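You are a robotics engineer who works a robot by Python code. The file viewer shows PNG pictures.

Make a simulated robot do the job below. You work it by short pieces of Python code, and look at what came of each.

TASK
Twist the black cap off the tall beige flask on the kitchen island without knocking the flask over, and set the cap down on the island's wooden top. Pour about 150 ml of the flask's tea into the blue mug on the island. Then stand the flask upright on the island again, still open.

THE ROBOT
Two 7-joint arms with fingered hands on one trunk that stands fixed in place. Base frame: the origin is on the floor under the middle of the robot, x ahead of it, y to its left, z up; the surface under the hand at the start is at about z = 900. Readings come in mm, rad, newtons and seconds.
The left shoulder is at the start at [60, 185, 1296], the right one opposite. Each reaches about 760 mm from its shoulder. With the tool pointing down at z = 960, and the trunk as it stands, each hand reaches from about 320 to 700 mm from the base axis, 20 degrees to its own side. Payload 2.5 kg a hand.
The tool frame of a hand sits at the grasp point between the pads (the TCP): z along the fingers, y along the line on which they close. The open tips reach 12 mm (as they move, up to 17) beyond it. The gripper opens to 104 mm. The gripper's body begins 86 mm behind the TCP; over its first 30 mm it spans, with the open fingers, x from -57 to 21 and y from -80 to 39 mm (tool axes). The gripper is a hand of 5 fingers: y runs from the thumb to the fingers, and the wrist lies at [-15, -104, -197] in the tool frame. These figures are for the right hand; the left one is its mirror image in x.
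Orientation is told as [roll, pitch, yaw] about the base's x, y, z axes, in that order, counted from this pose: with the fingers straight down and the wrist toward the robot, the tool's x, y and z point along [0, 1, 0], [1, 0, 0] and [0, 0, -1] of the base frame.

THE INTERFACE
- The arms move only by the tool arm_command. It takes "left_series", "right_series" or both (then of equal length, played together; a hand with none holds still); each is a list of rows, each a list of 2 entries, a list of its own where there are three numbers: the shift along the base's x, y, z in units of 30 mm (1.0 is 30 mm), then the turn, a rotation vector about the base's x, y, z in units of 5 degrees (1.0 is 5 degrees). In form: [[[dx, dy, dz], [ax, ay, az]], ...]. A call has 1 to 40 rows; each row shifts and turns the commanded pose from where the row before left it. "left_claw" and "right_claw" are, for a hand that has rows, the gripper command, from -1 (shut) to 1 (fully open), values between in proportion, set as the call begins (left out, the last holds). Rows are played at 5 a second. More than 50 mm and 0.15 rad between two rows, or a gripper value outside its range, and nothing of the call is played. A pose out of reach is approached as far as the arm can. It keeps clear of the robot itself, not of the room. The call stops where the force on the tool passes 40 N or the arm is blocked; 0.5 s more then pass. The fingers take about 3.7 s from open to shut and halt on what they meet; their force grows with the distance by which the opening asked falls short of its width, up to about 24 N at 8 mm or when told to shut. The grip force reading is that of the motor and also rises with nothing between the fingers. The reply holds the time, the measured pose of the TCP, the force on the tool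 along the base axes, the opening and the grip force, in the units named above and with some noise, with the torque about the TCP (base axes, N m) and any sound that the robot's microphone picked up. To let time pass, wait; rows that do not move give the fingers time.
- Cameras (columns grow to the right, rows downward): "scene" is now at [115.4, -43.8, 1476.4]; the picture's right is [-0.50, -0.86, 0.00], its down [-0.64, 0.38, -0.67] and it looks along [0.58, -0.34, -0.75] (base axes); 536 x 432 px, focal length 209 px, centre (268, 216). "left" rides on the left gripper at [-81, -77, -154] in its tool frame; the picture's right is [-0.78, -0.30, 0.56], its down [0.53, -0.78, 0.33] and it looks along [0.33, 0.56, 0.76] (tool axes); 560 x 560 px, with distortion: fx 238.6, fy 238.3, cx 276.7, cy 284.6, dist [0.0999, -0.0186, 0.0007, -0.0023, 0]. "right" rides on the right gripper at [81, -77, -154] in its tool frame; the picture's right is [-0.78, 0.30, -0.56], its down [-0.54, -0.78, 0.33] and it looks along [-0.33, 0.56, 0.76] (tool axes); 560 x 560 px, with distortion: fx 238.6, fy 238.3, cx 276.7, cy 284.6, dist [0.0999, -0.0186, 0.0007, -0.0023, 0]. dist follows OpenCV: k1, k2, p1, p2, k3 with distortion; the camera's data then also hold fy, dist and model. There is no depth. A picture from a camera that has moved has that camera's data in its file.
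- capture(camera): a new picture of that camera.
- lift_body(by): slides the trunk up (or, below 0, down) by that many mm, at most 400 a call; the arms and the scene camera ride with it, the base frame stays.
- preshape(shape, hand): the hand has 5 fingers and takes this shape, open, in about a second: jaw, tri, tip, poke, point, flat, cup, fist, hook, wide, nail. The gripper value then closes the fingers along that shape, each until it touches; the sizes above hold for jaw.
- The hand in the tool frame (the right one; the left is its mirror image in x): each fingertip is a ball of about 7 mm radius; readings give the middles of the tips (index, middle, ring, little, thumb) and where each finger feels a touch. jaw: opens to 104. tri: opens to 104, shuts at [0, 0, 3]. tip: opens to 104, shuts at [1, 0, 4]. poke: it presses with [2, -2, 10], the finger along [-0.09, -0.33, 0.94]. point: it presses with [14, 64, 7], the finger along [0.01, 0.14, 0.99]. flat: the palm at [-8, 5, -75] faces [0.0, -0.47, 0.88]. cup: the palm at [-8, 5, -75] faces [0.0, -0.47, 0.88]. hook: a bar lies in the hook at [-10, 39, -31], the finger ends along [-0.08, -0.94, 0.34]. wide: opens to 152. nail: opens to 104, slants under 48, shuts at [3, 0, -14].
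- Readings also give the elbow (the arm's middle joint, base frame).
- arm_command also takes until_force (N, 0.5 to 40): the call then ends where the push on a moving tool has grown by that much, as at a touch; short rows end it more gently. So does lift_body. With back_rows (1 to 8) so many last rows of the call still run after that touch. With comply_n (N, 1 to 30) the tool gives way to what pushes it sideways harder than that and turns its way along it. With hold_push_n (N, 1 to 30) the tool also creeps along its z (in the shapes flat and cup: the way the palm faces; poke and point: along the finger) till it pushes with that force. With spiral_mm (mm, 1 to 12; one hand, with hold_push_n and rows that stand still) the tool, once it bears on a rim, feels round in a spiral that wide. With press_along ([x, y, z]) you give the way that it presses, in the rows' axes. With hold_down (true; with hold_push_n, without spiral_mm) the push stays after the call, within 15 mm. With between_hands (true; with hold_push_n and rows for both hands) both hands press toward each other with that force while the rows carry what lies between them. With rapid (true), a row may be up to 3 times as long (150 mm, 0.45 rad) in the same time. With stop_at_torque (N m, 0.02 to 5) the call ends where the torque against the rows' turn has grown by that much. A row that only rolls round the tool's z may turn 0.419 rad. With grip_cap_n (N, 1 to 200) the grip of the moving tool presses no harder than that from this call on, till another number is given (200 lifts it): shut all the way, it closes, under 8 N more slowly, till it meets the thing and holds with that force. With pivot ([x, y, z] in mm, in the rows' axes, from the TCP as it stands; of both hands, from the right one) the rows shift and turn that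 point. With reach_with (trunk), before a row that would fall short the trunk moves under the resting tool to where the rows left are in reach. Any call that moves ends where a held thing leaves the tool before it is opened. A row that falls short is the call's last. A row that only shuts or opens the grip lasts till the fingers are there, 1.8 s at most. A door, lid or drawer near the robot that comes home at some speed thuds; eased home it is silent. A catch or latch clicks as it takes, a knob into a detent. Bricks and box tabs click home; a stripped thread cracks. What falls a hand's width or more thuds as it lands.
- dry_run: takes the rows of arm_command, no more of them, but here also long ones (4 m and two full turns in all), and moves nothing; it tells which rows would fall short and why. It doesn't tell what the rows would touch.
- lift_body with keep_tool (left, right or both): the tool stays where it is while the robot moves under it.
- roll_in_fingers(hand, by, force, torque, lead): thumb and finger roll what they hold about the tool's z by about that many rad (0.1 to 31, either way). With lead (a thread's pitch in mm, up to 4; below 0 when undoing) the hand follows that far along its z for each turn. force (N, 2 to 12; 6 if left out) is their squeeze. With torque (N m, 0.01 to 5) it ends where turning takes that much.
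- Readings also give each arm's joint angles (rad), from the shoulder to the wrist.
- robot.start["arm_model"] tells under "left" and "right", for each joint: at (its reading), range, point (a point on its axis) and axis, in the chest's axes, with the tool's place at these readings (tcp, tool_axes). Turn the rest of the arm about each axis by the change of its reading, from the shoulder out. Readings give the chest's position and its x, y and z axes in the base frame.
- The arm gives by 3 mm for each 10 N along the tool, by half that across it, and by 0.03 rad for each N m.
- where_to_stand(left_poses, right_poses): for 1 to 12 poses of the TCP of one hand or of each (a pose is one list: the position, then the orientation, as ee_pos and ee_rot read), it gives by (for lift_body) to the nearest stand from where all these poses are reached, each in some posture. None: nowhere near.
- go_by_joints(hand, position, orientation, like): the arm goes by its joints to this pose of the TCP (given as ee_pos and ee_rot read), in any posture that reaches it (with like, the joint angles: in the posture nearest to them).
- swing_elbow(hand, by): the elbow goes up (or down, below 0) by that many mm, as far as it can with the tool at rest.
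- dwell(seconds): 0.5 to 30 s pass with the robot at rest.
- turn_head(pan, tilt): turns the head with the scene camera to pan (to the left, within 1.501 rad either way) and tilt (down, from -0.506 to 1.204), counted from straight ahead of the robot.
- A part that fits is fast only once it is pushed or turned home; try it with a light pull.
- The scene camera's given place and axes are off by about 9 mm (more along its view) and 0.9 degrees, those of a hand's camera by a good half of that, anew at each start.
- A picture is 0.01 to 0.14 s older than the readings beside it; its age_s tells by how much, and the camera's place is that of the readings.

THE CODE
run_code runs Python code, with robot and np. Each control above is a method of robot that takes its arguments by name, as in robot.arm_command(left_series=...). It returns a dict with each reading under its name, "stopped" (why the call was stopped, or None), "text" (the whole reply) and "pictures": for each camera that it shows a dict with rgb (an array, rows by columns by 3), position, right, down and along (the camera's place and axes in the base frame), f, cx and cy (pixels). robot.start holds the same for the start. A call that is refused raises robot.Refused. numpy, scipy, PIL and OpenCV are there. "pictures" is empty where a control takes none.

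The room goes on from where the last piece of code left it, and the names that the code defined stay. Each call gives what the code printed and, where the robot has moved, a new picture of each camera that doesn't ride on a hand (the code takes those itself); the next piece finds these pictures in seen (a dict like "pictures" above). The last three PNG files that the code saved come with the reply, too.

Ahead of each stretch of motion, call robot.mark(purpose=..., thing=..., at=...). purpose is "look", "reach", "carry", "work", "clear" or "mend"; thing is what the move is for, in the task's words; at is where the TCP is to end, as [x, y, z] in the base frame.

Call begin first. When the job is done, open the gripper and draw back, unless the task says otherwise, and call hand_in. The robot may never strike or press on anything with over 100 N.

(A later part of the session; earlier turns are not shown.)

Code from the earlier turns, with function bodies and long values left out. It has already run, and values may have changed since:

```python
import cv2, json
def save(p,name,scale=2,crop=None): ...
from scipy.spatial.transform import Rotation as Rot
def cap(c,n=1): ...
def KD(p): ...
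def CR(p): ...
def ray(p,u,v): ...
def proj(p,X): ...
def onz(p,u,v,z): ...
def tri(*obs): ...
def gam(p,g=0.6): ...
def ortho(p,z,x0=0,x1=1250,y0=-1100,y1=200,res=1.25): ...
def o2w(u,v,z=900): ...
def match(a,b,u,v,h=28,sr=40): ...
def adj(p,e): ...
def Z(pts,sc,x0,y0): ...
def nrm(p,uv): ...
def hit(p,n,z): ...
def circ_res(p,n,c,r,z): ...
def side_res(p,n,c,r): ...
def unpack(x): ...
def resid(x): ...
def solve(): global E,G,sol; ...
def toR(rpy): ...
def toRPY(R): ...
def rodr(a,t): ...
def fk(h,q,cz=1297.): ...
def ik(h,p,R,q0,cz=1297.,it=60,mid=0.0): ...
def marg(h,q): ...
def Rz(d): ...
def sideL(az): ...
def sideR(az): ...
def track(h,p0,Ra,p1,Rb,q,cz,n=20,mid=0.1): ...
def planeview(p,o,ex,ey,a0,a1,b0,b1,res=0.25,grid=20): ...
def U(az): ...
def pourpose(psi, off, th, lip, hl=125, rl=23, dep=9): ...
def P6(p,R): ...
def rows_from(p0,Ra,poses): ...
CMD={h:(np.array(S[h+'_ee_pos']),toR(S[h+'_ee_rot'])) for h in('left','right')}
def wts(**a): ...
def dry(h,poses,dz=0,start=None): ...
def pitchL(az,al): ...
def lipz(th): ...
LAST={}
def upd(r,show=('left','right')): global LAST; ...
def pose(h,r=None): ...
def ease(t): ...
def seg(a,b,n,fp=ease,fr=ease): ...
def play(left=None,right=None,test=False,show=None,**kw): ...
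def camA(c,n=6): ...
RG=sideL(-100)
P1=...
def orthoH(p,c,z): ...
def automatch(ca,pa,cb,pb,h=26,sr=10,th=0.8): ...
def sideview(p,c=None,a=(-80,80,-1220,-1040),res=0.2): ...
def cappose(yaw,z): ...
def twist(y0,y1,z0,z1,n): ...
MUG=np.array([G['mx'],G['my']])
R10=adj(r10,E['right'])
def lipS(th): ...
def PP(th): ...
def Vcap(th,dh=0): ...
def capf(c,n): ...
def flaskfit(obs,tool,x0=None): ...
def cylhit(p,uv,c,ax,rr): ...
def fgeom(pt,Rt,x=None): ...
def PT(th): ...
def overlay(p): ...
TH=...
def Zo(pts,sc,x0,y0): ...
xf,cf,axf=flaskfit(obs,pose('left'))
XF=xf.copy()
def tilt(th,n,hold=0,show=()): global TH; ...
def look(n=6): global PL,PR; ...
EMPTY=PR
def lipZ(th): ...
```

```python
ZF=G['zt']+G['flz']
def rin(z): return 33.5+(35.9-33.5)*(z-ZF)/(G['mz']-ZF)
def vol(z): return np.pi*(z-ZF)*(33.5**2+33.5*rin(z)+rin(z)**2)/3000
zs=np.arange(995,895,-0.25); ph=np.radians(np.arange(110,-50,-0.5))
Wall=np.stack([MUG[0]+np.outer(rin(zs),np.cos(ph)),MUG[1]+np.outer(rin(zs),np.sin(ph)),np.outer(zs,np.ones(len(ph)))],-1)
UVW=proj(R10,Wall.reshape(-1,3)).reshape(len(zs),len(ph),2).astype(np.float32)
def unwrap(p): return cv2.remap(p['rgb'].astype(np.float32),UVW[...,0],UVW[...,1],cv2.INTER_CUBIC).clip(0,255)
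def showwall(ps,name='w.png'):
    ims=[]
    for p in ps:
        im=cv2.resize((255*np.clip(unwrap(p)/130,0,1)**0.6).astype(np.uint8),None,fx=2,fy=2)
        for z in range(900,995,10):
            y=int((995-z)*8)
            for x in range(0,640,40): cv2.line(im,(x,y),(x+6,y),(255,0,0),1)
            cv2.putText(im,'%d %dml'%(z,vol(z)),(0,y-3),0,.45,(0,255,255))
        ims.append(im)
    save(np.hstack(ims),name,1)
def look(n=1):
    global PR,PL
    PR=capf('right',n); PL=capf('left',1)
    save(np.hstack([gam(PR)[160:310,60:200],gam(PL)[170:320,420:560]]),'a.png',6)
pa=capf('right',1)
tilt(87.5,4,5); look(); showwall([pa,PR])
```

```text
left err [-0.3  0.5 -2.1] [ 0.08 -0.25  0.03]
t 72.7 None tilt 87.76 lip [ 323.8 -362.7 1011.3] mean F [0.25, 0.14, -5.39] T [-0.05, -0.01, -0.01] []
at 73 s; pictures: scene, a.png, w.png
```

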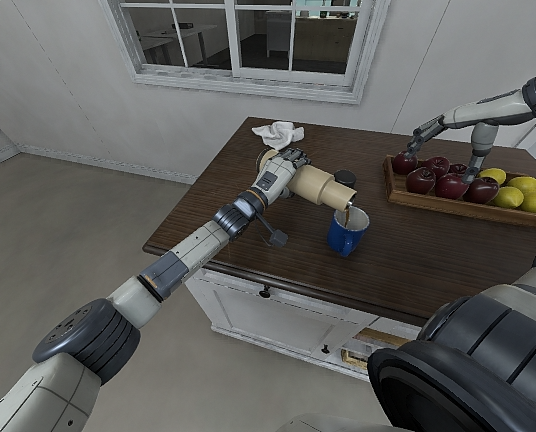

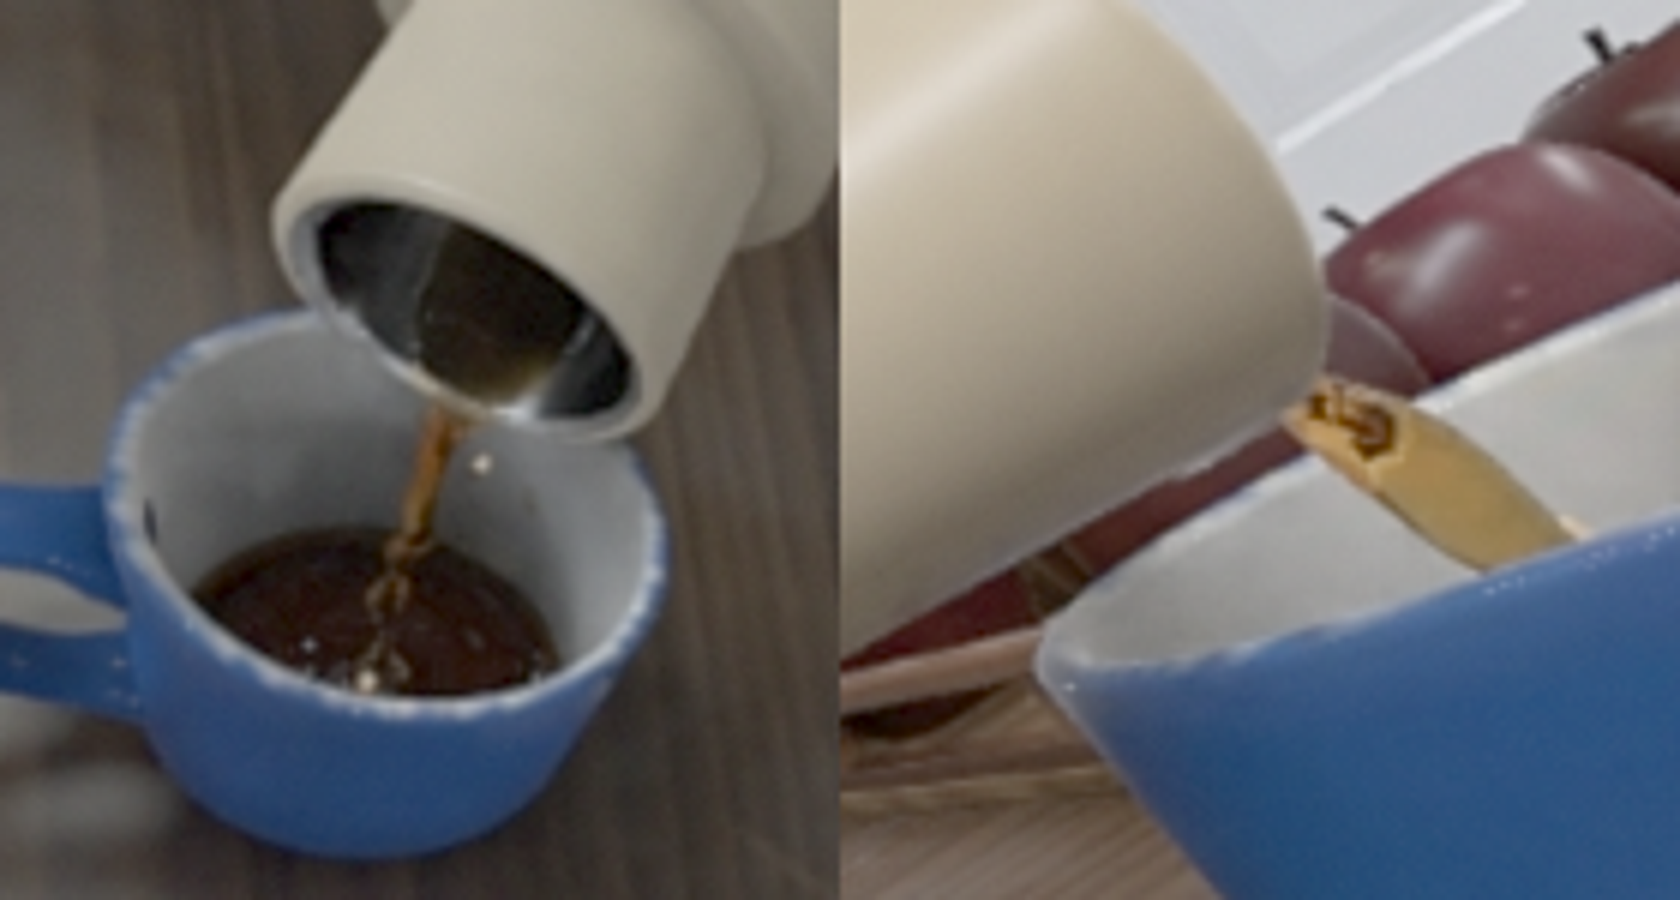

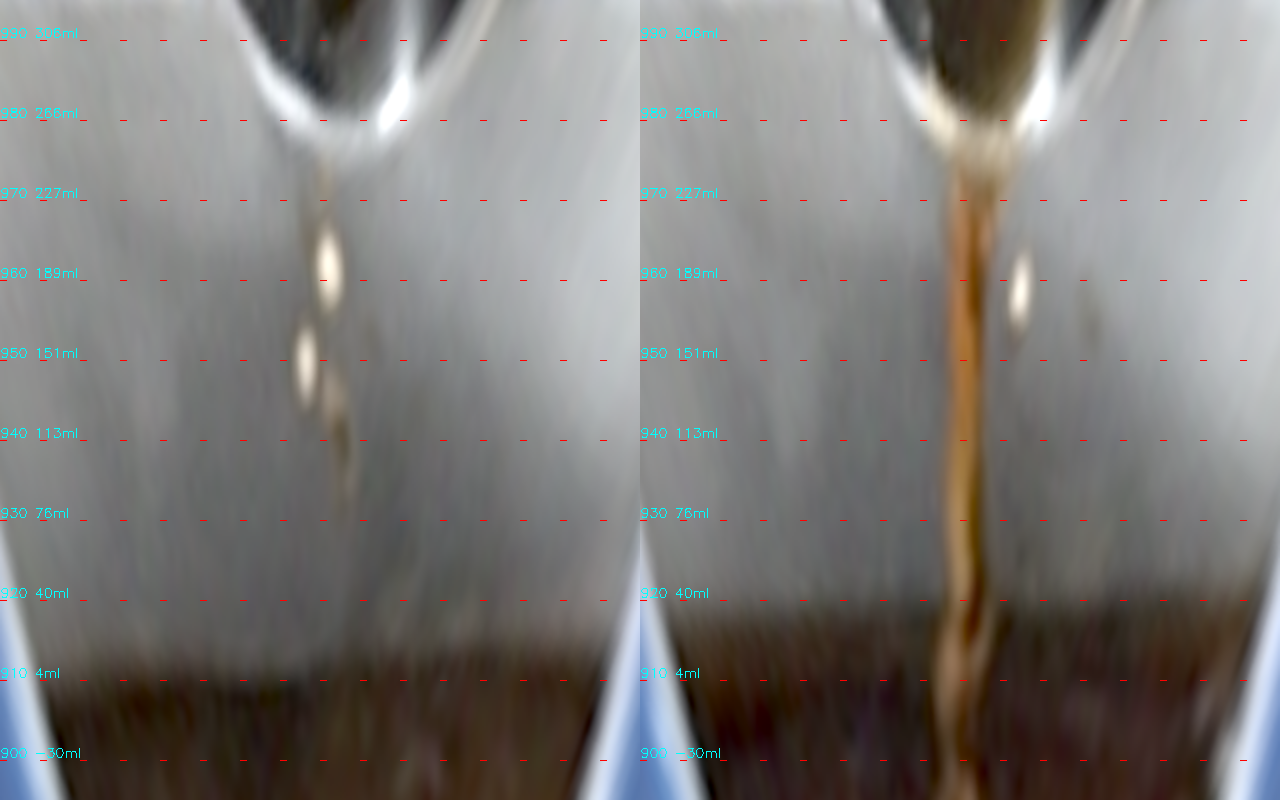

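```python
from scipy.ndimage import gaussian_filter1d
def level(p):
    w=unwrap(p); b=w[...,2]; out=[]
    for c0 in (45,70,95,205,230,255):
        pr=b[:,c0:c0+25].mean(1); lg=gaussian_filter1d(np.log(pr+6),6,order=1); i=40+np.argmin(lg[40:372])
        hi=pr[max(i-30,0):i-20].mean(); lo=pr[i+12:i+22].mean(); seg_=pr[i-20:i+12]; j=i-20+np.argmin(np.abs(seg_-(hi+lo)/2)); out.append(zs[j])
    return np.array(out)
Z0=level(EMPTY)
def ml(p): z=level(p); return float(vol(np.median(z-Z0)+ZF)),(z-Z0).round(1)
pa=capf('right',1); print(Z0,ml(PR),ml(pa))
if ml(pa)[0]<95:
    tilt(89.0,4,5); look(); showwall([pa,PR]); print(ml(PR))
```

```text
[908.5  908.75 909.25 981.5  913.5  912.  ] (36.44574862917122, array([ 10.5,  10.8,  10.5, -61.2,   7.8,  10. ])) (63.95911838033976, array([ 18. ,  18.5,  19.2, -52. ,  16. ,  17.8]))
left err [-0.2  1.6 -4.3] [-0.22 -0.16 -0.14]
t 77.8 None tilt 89.08 lip [ 323.9 -361.2 1009.5] mean F [0.18, -0.12, -4.73] T [-0.06, 0.0, -0.03] []
(86.76806843619202, array([ 25. ,  25.2,  25.5, -47. ,  21.2,  23.2]))
at 78 s; pictures: scene, a.png, w.png
```

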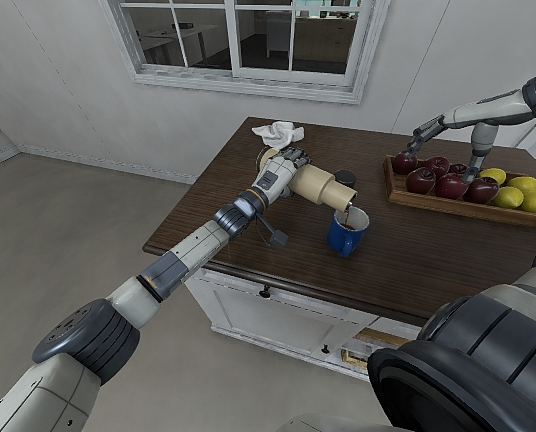

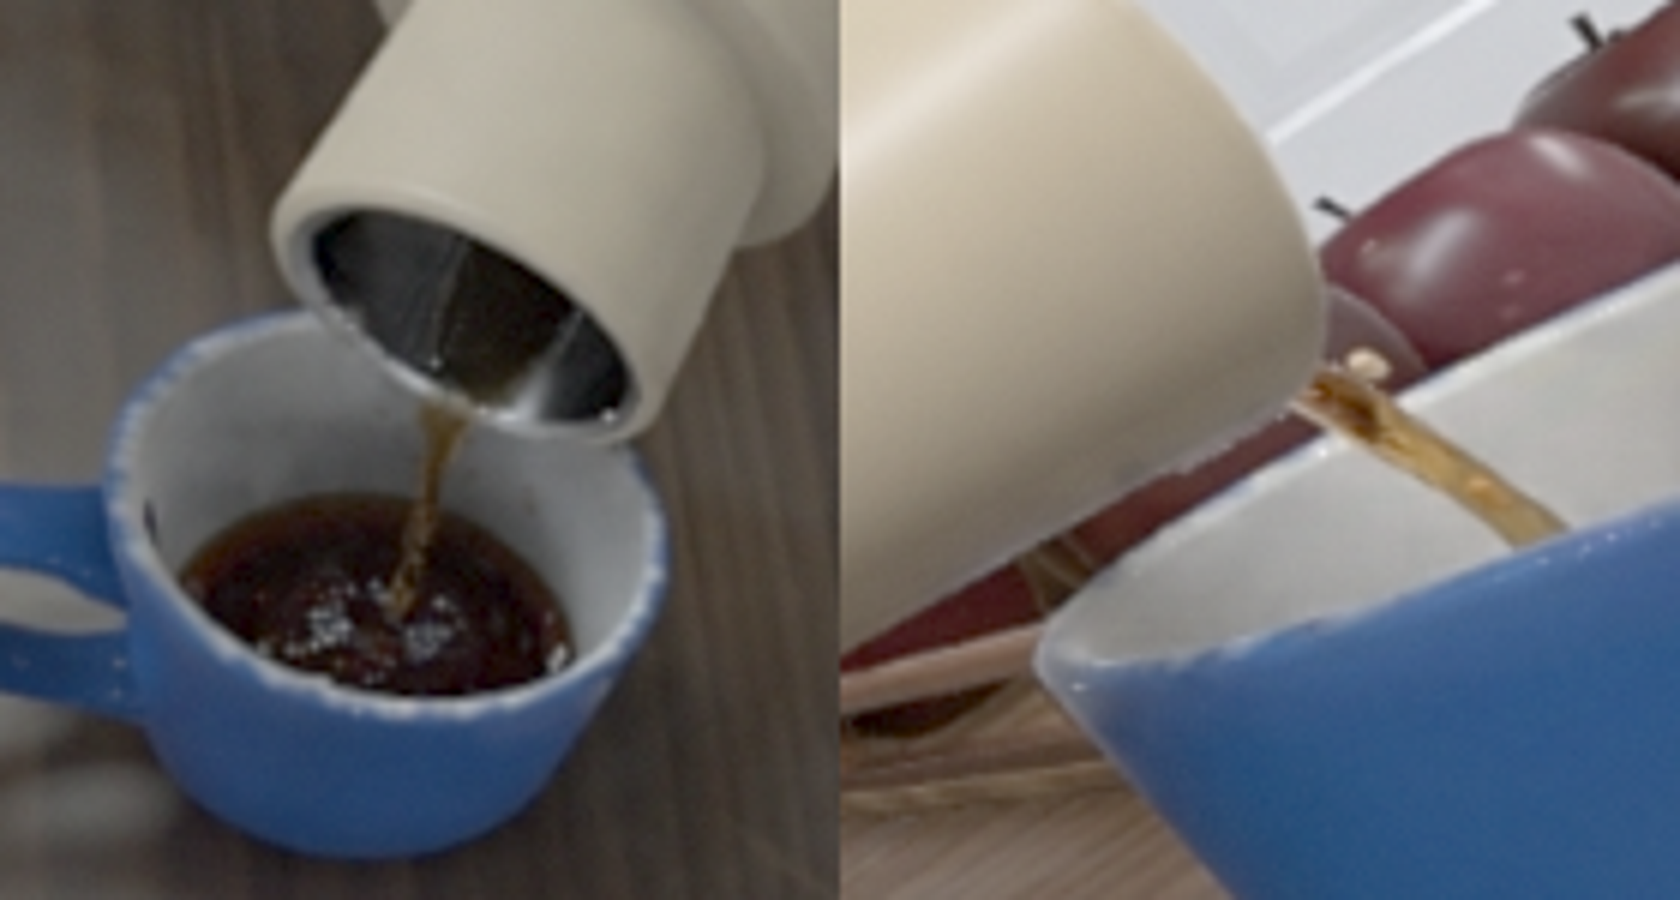

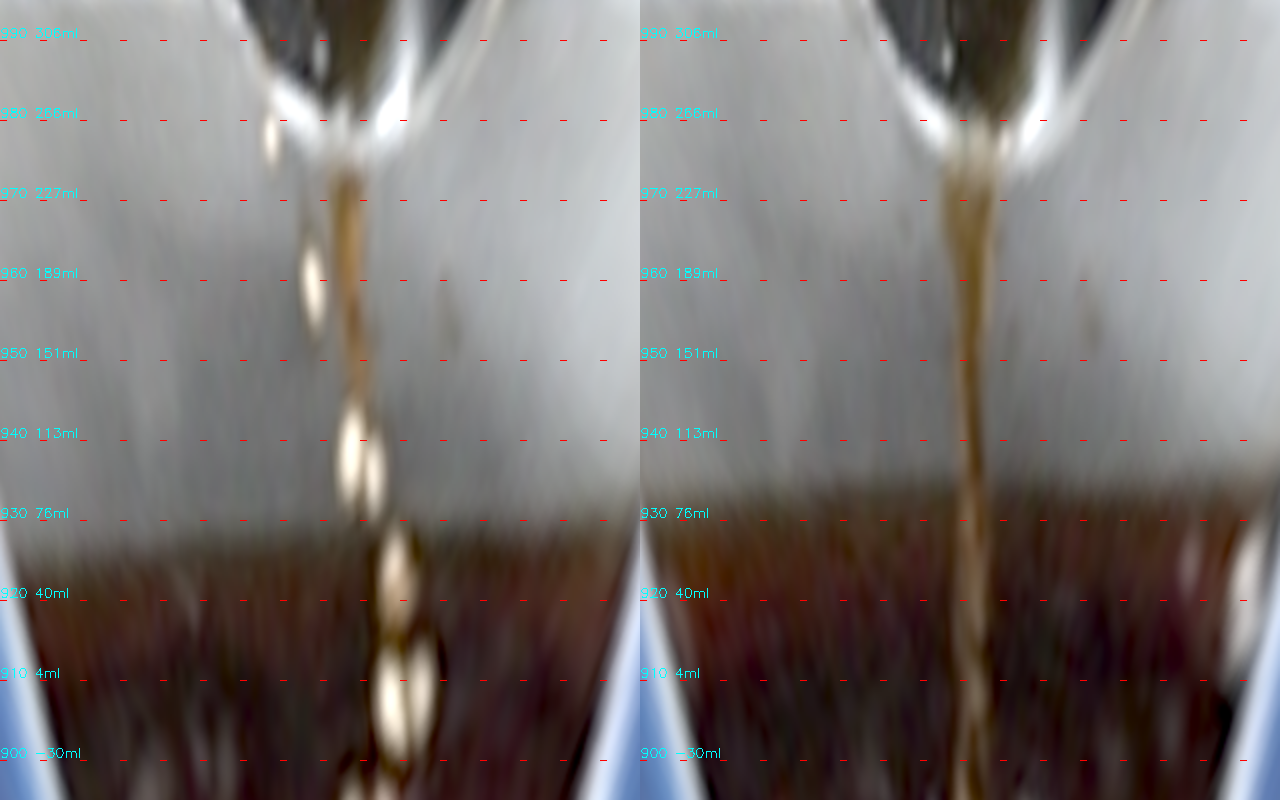

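```python
Z0=np.array([908.5,908.75,909.25,910.3,910.7,911.0])
def lipZ(th):
    t=np.radians(th); return max(max(1013,1017-max(0,th-72)*0.5),922+253*np.cos(t)+13.2*np.sin(t))
v=ml(capf('right',1))[0]; print('now',v)
t=play([PT(x) for x in (90,91,92,93)],test=True); print(t[:200])
th=min(91.0,89.0+(150-v)/26)
tilt(th,4,3); vs=[]
for k in range(14):
    v=ml(capf('right',1))[0]; vs.append(v); rate=(vs[-1]-vs[-2]) if k else 8; print('  ml',round(v,1))
    if v+0.6*max(rate,0)>=148 or LAST['stopped']: break
    if rate<3.0 and v<143 and th<93: th+=0.5; tilt(th,2,1)
    else: play([CMD['left']]*3,show=())
tilt(80,5,6); look(6); showwall([EMPTY,PR]); print(ml(PR))
```

```text
now 110.36569838845651
every row is in reach
left fingertips at the last pose, as now bent (base frame): [[459.0, -352.0, 1070.0], [474.0, -346.0, 1072.0], [489.0, -338.0, 1076.0], [499.0, -324.0, 1086.0], [457.0, -312.0, 1
left err [-0.8  1.8 -3.4] [-0.23 -0.04 -0.06]
t 82.4 None tilt 90.49 lip [ 323.3 -361.2 1011.6] mean F [-0.17, -0.09, -4.22] T [-0.05, 0.01, -0.04] []
  ml 121.0
left err [-0.8  1.8 -3.4] [-0.23 -0.04 -0.  ]
  ml 130.4
left err [-0.8  1.9 -3.4] [-0.18  0.01 -0.22]
  ml 133.6
left err [-0.8  1.9 -3.4] [-0.18 -0.02  0.06]
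  ml 138.8
left err [-0.8  1.9 -3.4] [-0.18 -0.02  0.06]
  ml 137.3
left err [ 0.4  1.4 -2.3] [-0.08 -0.36  0.  ]
t 85.9 None tilt 91.34 lip [ 324.6 -361.7 1011.8] mean F None T [-0.04, 0.0, -0.01] []
  ml 139.6
left err [ 0.1  1.9 -2. ] [-0.25  0.11  0.  ]
t 86.6 None tilt 91.34 lip [ 324.1 -361.3 1013.4] mean F None T [-0.04, -0.01, -0.03] []
  ml 144.9
left err [-1.3  1.8 -1.1] [-0.08 -0.43 -0.13]
t 89.1 None tilt 80.38 lip [ 322.7 -361.  1012.9] mean F [-0.06, -0.02, -4.03] T [-0.07, 0.0, 0.0] []
(149.04733769893514, array([41.2, 41.5, 37.2, 40.7, 41. , 39.2]))
at 89 s; pictures: scene, a.png, w.png
```

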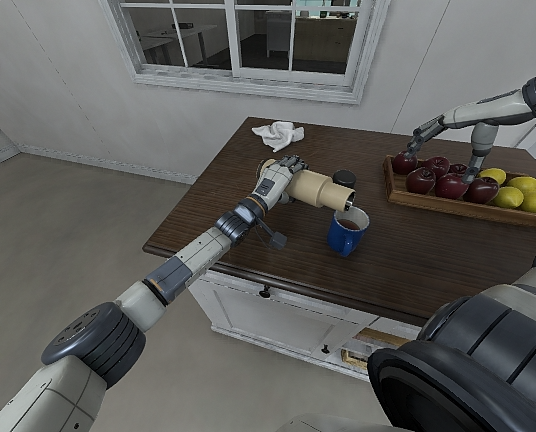

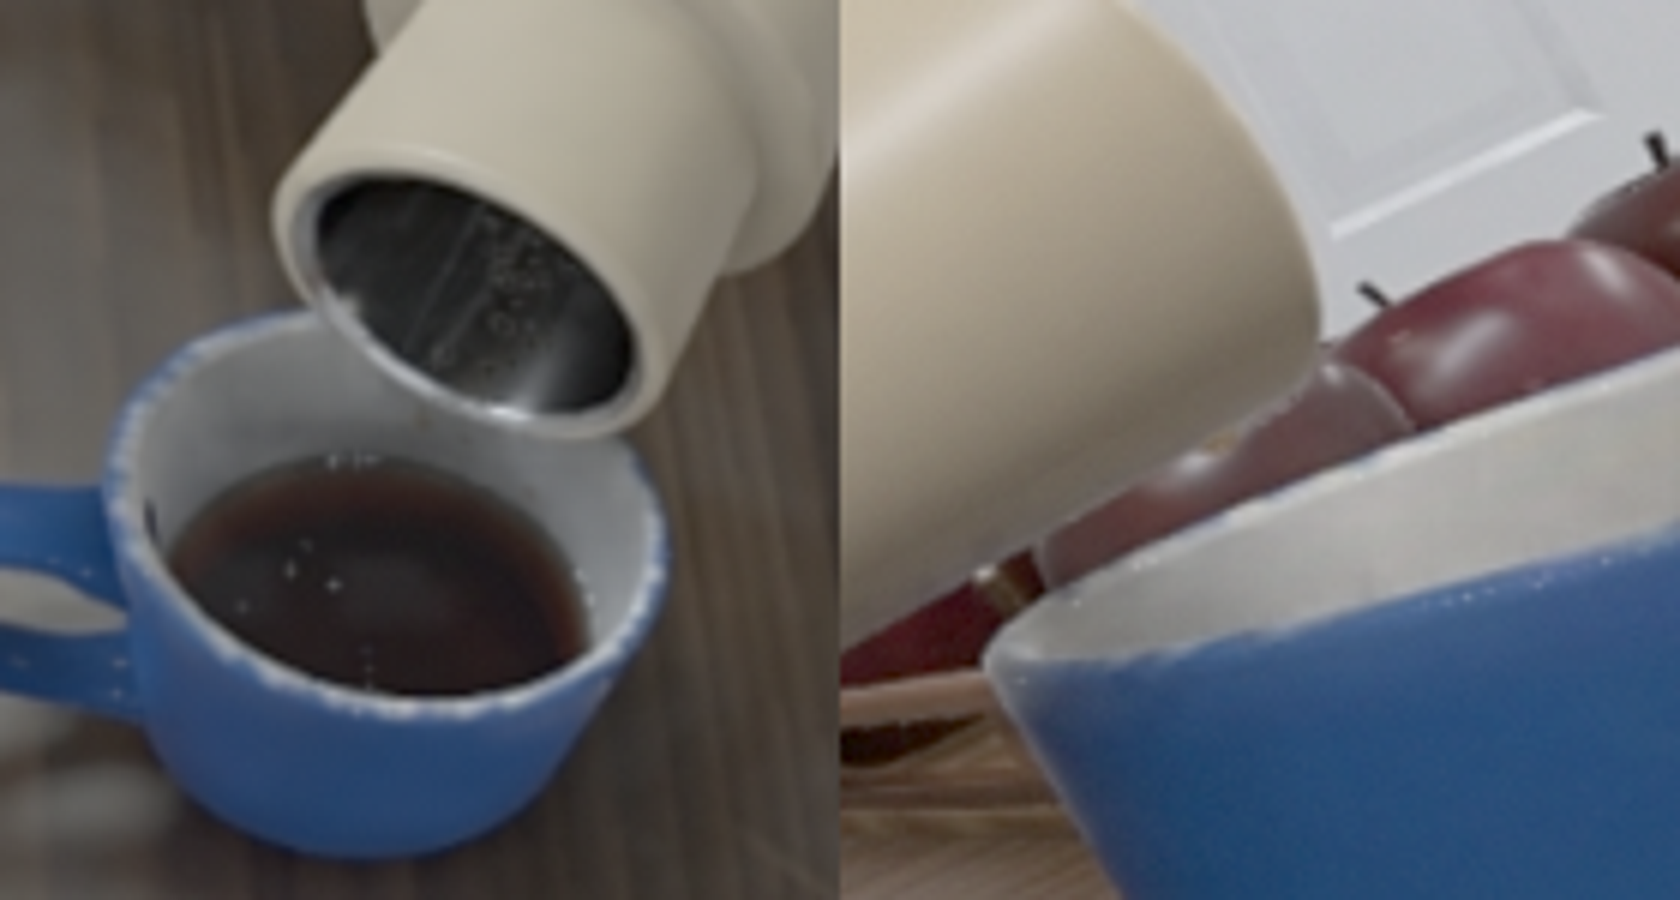

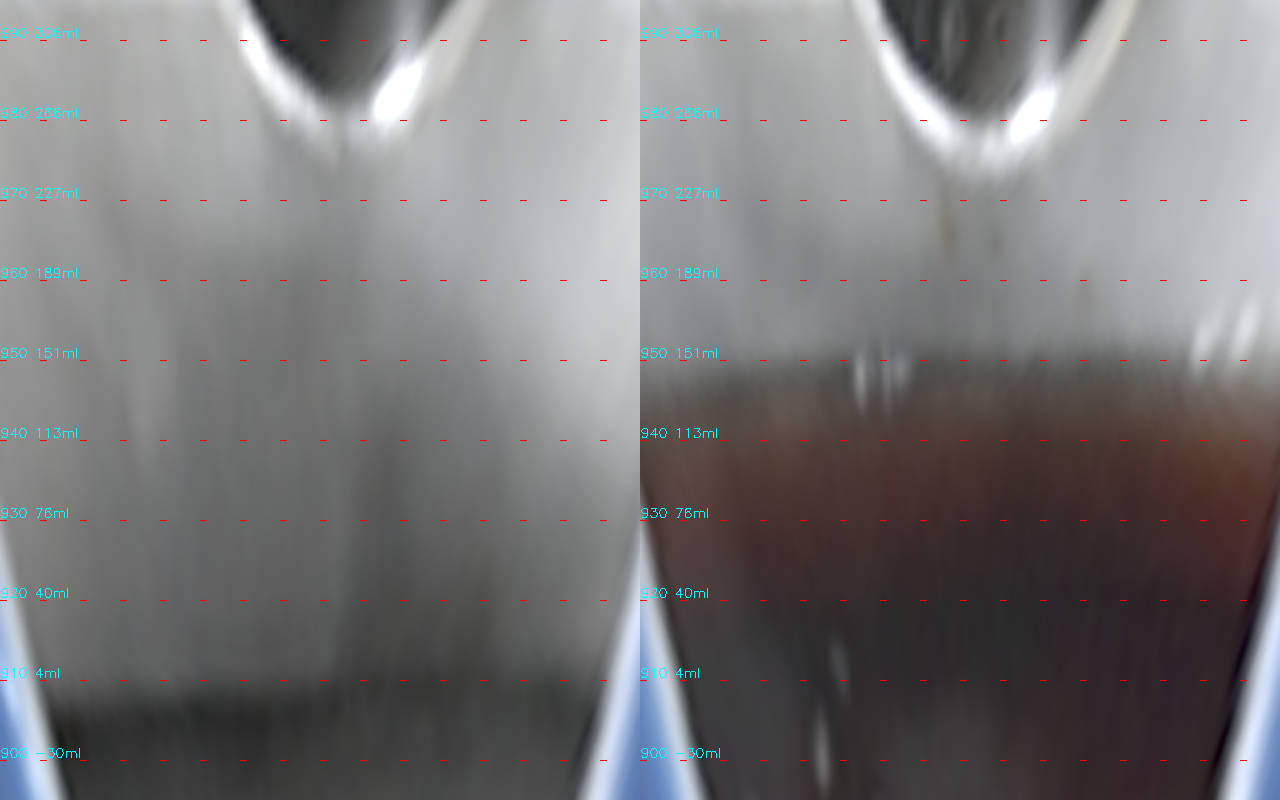

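```python
def uprightR(x):
    ax=fgeom(np.zeros(3),RG,x)['ax']; v=np.cross(ax,[0,0,1.]); return Rot.from_rotvec(v/np.linalg.norm(v)*np.arcsin(np.linalg.norm(v))).as_matrix()@RG
xe=XF.copy(); xe[2:4]*=0.6
Re=uprightR(xe); pe=np.array([487,-304,1014+14.])-Re@np.array([0,xe[0],xe[1]])
th0=fgeom(*CMD['left'])['tilt']; W=[]; n=19; A=PT(24)
for i in range(1,n+1):
    th=th0*(1-ease(i/n))
    if th>=24: W.append(PT(th))
    else:
        u=1-th/24; W.append((A[0]+(pe-A[0])*u,Rot.from_rotvec(Rot.from_matrix(Re@A[1].T).as_rotvec()*u).as_matrix()@A[1]))
print([round(fgeom(*w)['low'][2]) for w in W])
t=play(W+[(pe-[0,0,20],Re)],test=True); print(t[:200])
if 'fall short' not in t:
    robot.mark(purpose='carry',thing='the tall beige flask, upright onto the island',at=(pe-[0,0,14]).tolist())
    play(W)
    P13={c:capf(c,6) for c in('scene','left','right')}
    for p in P13.values(): p['rgb']=p['rgb'].astype(np.uint8)
    save(np.hstack([sideview(P13[c],np.array([487,-304.]),(-65,65,-1190,-860),res=.3) for c in('left','scene','right')]),'a.png',1)
```

```text
[956, 949, 938, 924, 924, 924, 924, 924, 924, 924, 924, 924, 921, 918, 917, 916, 916, 916, 915]
every row is in reach
left fingertips at the last pose, as now bent (base frame): [[520.0, -325.0, 1012.0], [521.0, -325.0, 995.0], [523.0, -320.0, 978.0], [528.0, -308.0, 965.0], [446.0, -311.0, 1006
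t 94.5 stopped None chest [0.8, 0.5, 1185.6]
   left_ee_pos [484.9, -315.5, 1025.6]
   left_ee_rot [-1.542, -0.019, -0.169]
   left_force [-0.1, -1.1, -4.1]
   left_torque [-0.05, 0.03, -0.02]
   left_gripper_width 57.2
   left_grasp_force 24.1
   left_fingertips [[-5.5, 36.6, 3.5], [10.3, 36.8, 4.3], [26.9, 39.0, 0.2], [43.8, 41.0, -12.6], [-0.7, -39.9, 3.0]]
   left_touch [[-5.9, 33.6, 1.0], [10.8, 33.0, 2.4], [26.8, 34.5, -1.1], [43.4, 35.6, -13.7], [-0.1, -34.9, -1.2]]
   left_joint angles [1.058, -0.161, -1.456, 0.965, -1.796, -0.126, -1.902]
   left_elbow [292.4, 119.2, 1056.5]
   left joints allow a turn about the tool's z of [0.349, -1.396]
left err [-0.7  0.7 -2.1] [ 0.29 -0.35  0.33]
at 94 s; pictures: scene, a.png
```

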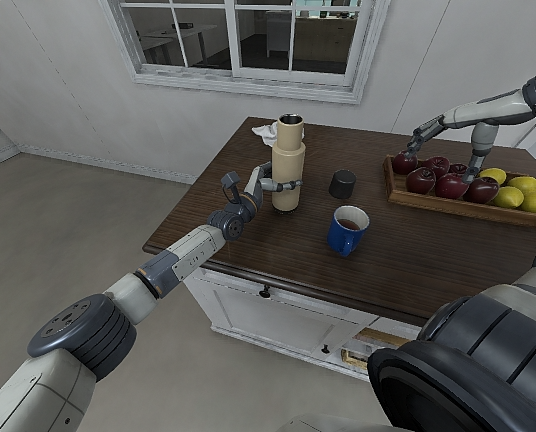

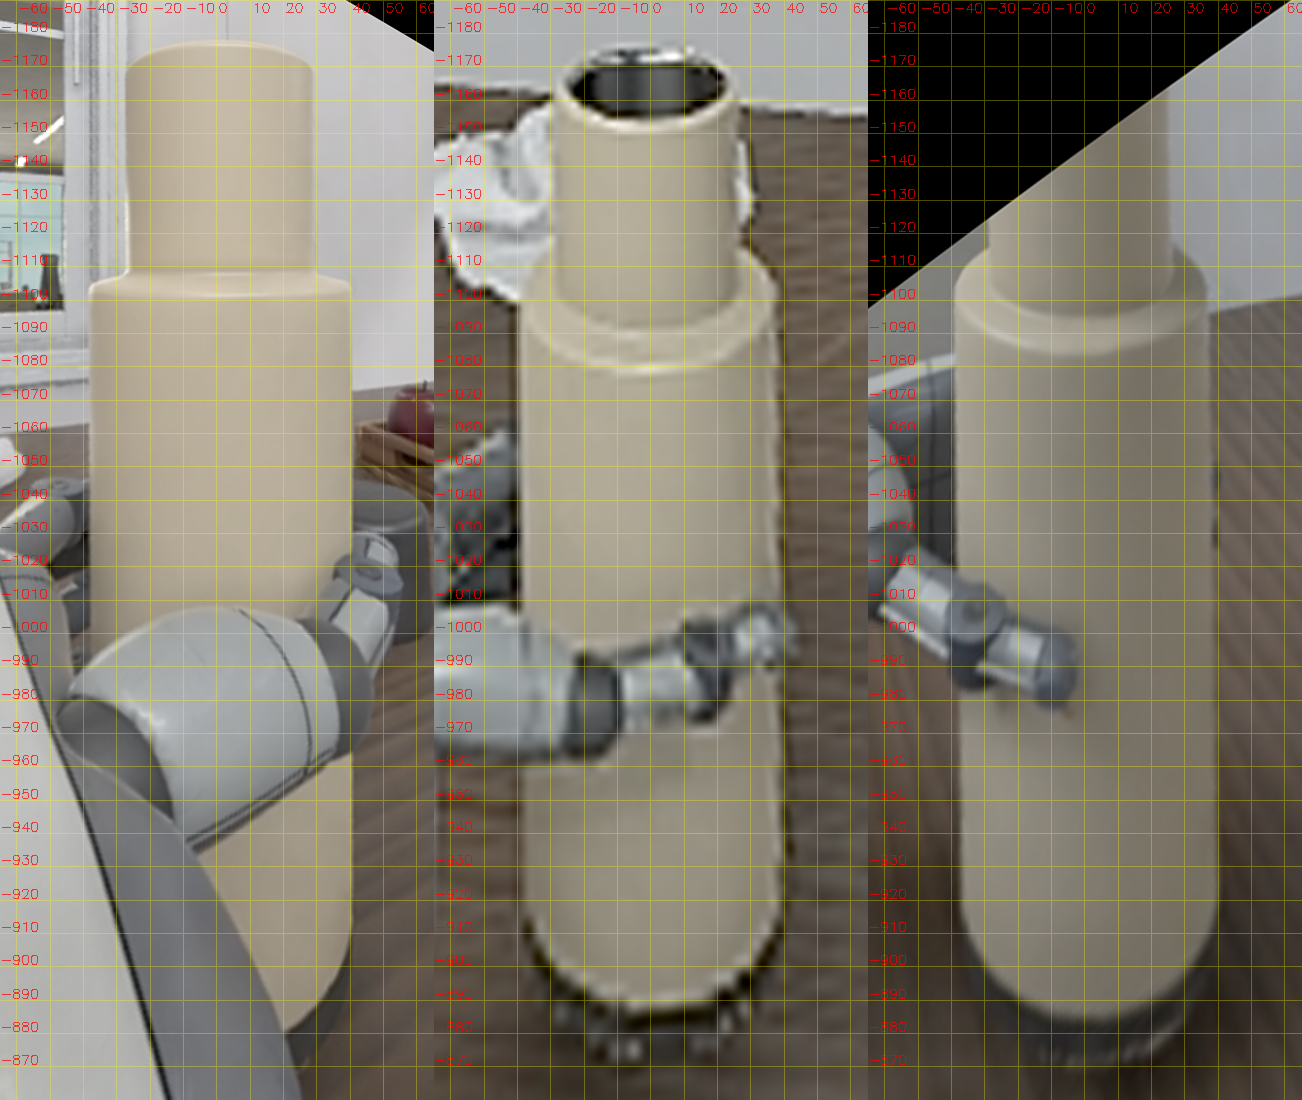

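```python
p0,Ra=CMD['left']
W=[(p0-[0,0,2.2*i],Rot.from_rotvec(np.radians(0.6)*min(i/4,1)*U(20)).as_matrix()@Ra) for i in range(1,10)]
r_=play(W,until_force=4)
P14={c:camA(c,4) for c in('scene','left','right')}
save(np.hstack([sideview(P14[c],np.array([487,-304.]),(-65,65,-1190,-850),res=.3) for c in('left','scene','right')]),'a.png',1)
```

```text
t 96.7 stopped stopped in row 9 (left hand): the force on the tool changed by as much as was asked; the commanded pose now lies on the row's line, as far along as the tool got chest [0.6, 0.7, 1185.6]
   left_ee_pos [484.3, -314.2, 1011.4]
   left_ee_rot [-1.54, -0.014, -0.168]
   left_force [1.1, -0.7, -1.5]
   left_torque [-0.02, -0.08, -0.02]
   left_gripper_width 57.3
   left_grasp_force 23.7
   left_fingertips [[-5.5, 36.6, 3.5], [10.3, 36.8, 4.3], [26.9, 39.0, 0.2], [43.8, 41.0, -12.6], [-1.0, -39.4, 3.9]]
   left_touch [[-6.1, 33.4, 0.1], [10.8, 33.2, 2.8], [26.8, 34.6, -1.2], [43.3, 36.8, -12.8], [-0.3, -34.6, -0.1]]
   left_joint angles [1.073, -0.169, -1.532, 0.929, -1.817, -0.18, -1.822]
   left_elbow [289.8, 119.9, 1059.2]
   left joints allow a turn about the tool's z of [0.349, 0.0]
   stopped in row 9 (left hand) the force on the tool changed by as much as was asked; the commanded pose now lies on the row's line, as far along as the tool got
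left err [-1.3  2.   3.5] [-0.11 -0.3   0.39]
at 97 s; pictures: scene, a.png
```

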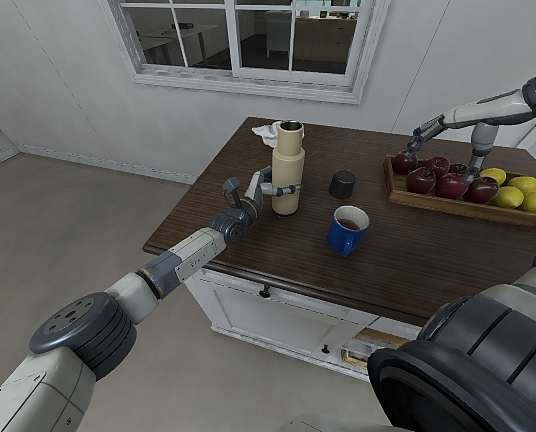

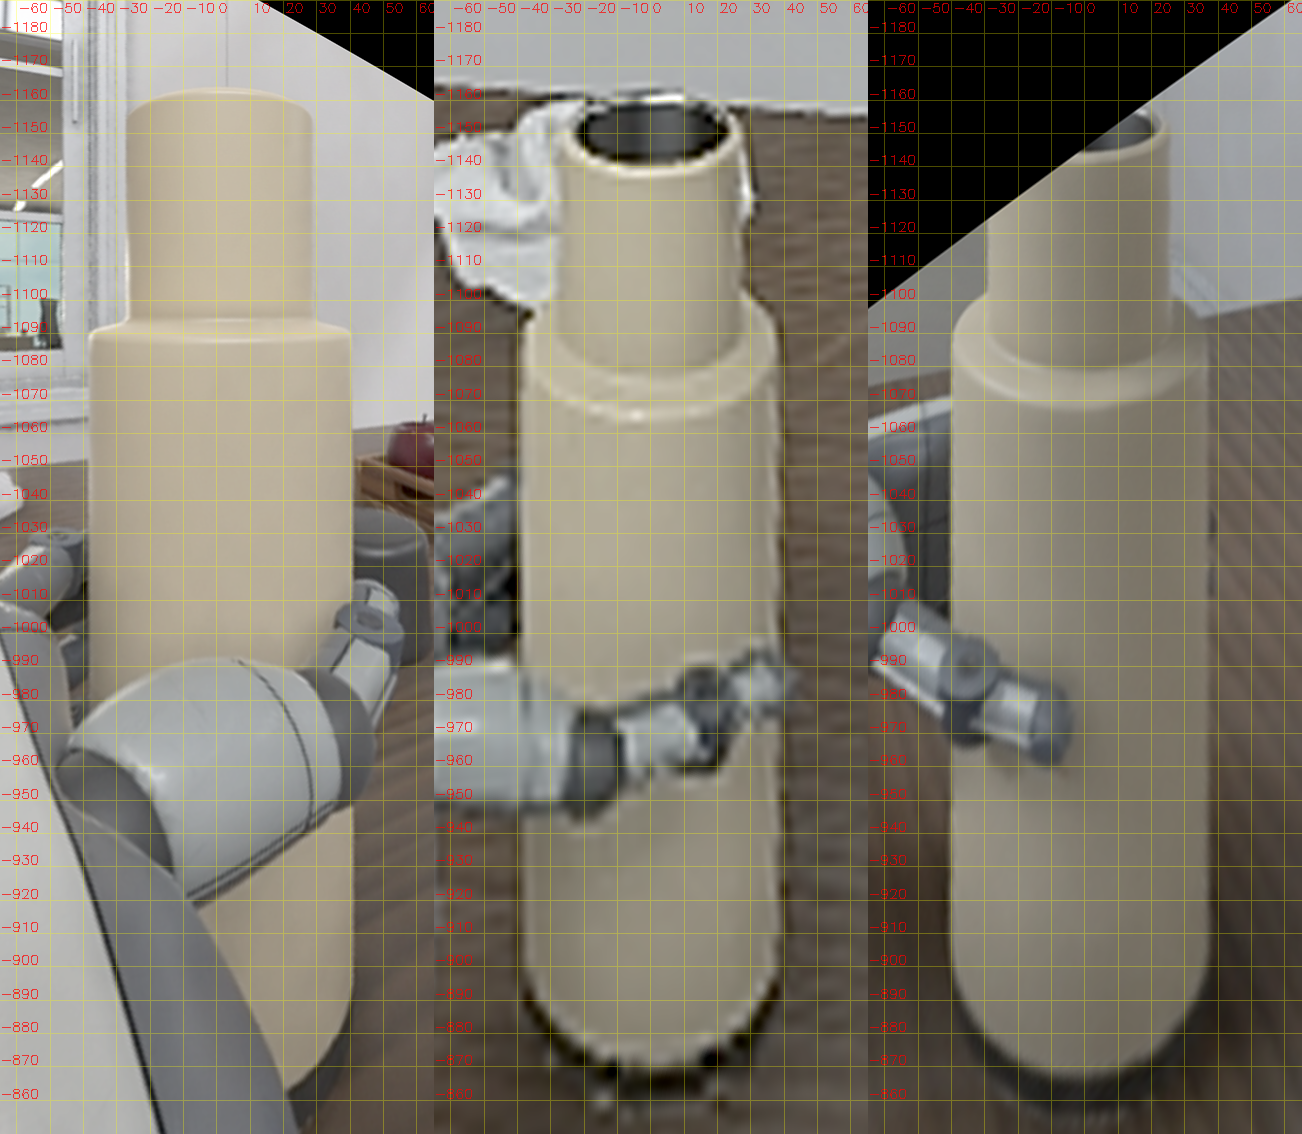

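```python
p0,Ra=CMD['left']; pend=p0-RG[:,2]*150+[0,0,35]
W=[CMD['left']]*6+[(p0-RG[:,2]*150*ease(i/11)+np.array([0,0,35])*ease(i/11)**2,Ra) for i in range(1,12)]
t=play(W,test=True); print(t[:150])
if 'fall short' not in t:
    robot.mark(purpose='clear',thing='the tall beige flask',at=pend.tolist())
    play(W,left_claw=1,show=('left','right'))
    PR=capf('right',8); print(ml(PR)); sc=cap('scene',6)
    save(gam(PR),'r.png',2); save(np.hstack([gam(P1['scene'])[105:275,230:410],gam(sc)[105:275,230:410]]),'s.png',5); save(gam(PR),'m.png',6,(10,170,200,340))
```

```text
every row is in reach
left fingertips at the last pose, as now bent (base frame): [[546.0, -178.0, 1054.0], [547.0, -177.0, 1037.0], [549.0, -174.0, 1
t 101.5 stopped None chest [0.4, 0.8, 1185.6]
   left_ee_pos [509.4, -166.3, 1047.5]
   left_ee_rot [-1.538, -0.01, -0.171]
   left_force [-0.2, -0.3, -0.1]
   left_torque [-0.01, -0.01, -0.02]
   left_gripper_width 103.4
   left_grasp_force 0.1
   left_fingertips [[-5.9, 59.0, 2.8], [10.6, 58.4, 3.5], [27.3, 58.8, 0.2], [42.9, 58.2, -19.4], [-0.4, -60.1, 2.3]]
   left_joint angles [1.251, 0.356, -1.649, 1.403, -1.854, -0.215, -1.587]
   left_elbow [304.3, 260.8, 1104.4]
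   right_ee_pos [271.1, -509.3, 1114.7]
   right_ee_rot [0.002, 0.0, 0.137]
   right_force [-0.3, -0.2, -0.6]
   right_torque [0.02, -0.03, -0.04]
   right_gripper_width 91.0
   right_grasp_force 0.1
   right_fingertips [[6.1, 53.0, 4.2], [-11.1, 53.7, 3.5], [-26.9, 55.2, 0.2], [-42.8, 52.7, -17.8], [0.3, -55.0, 3.0]]
   right_joint angles [-0.368, 1.201, 1.367, 1.637, 1.475, -1.929, -0.394]
   right_elbow [35.4, -442.9, 1111.3]
   left joints allow a turn about the tool's z of [1.047, -1.92]
left err [-0.9  0.2  1.1] [ 0.15  0.21 -0.17]
(149.04733769893514, array([40.5, 41. , 40.8, 41.5, 41.5, 39.8]))
at 102 s; pictures: scene, r.png, s.png, m.png
```

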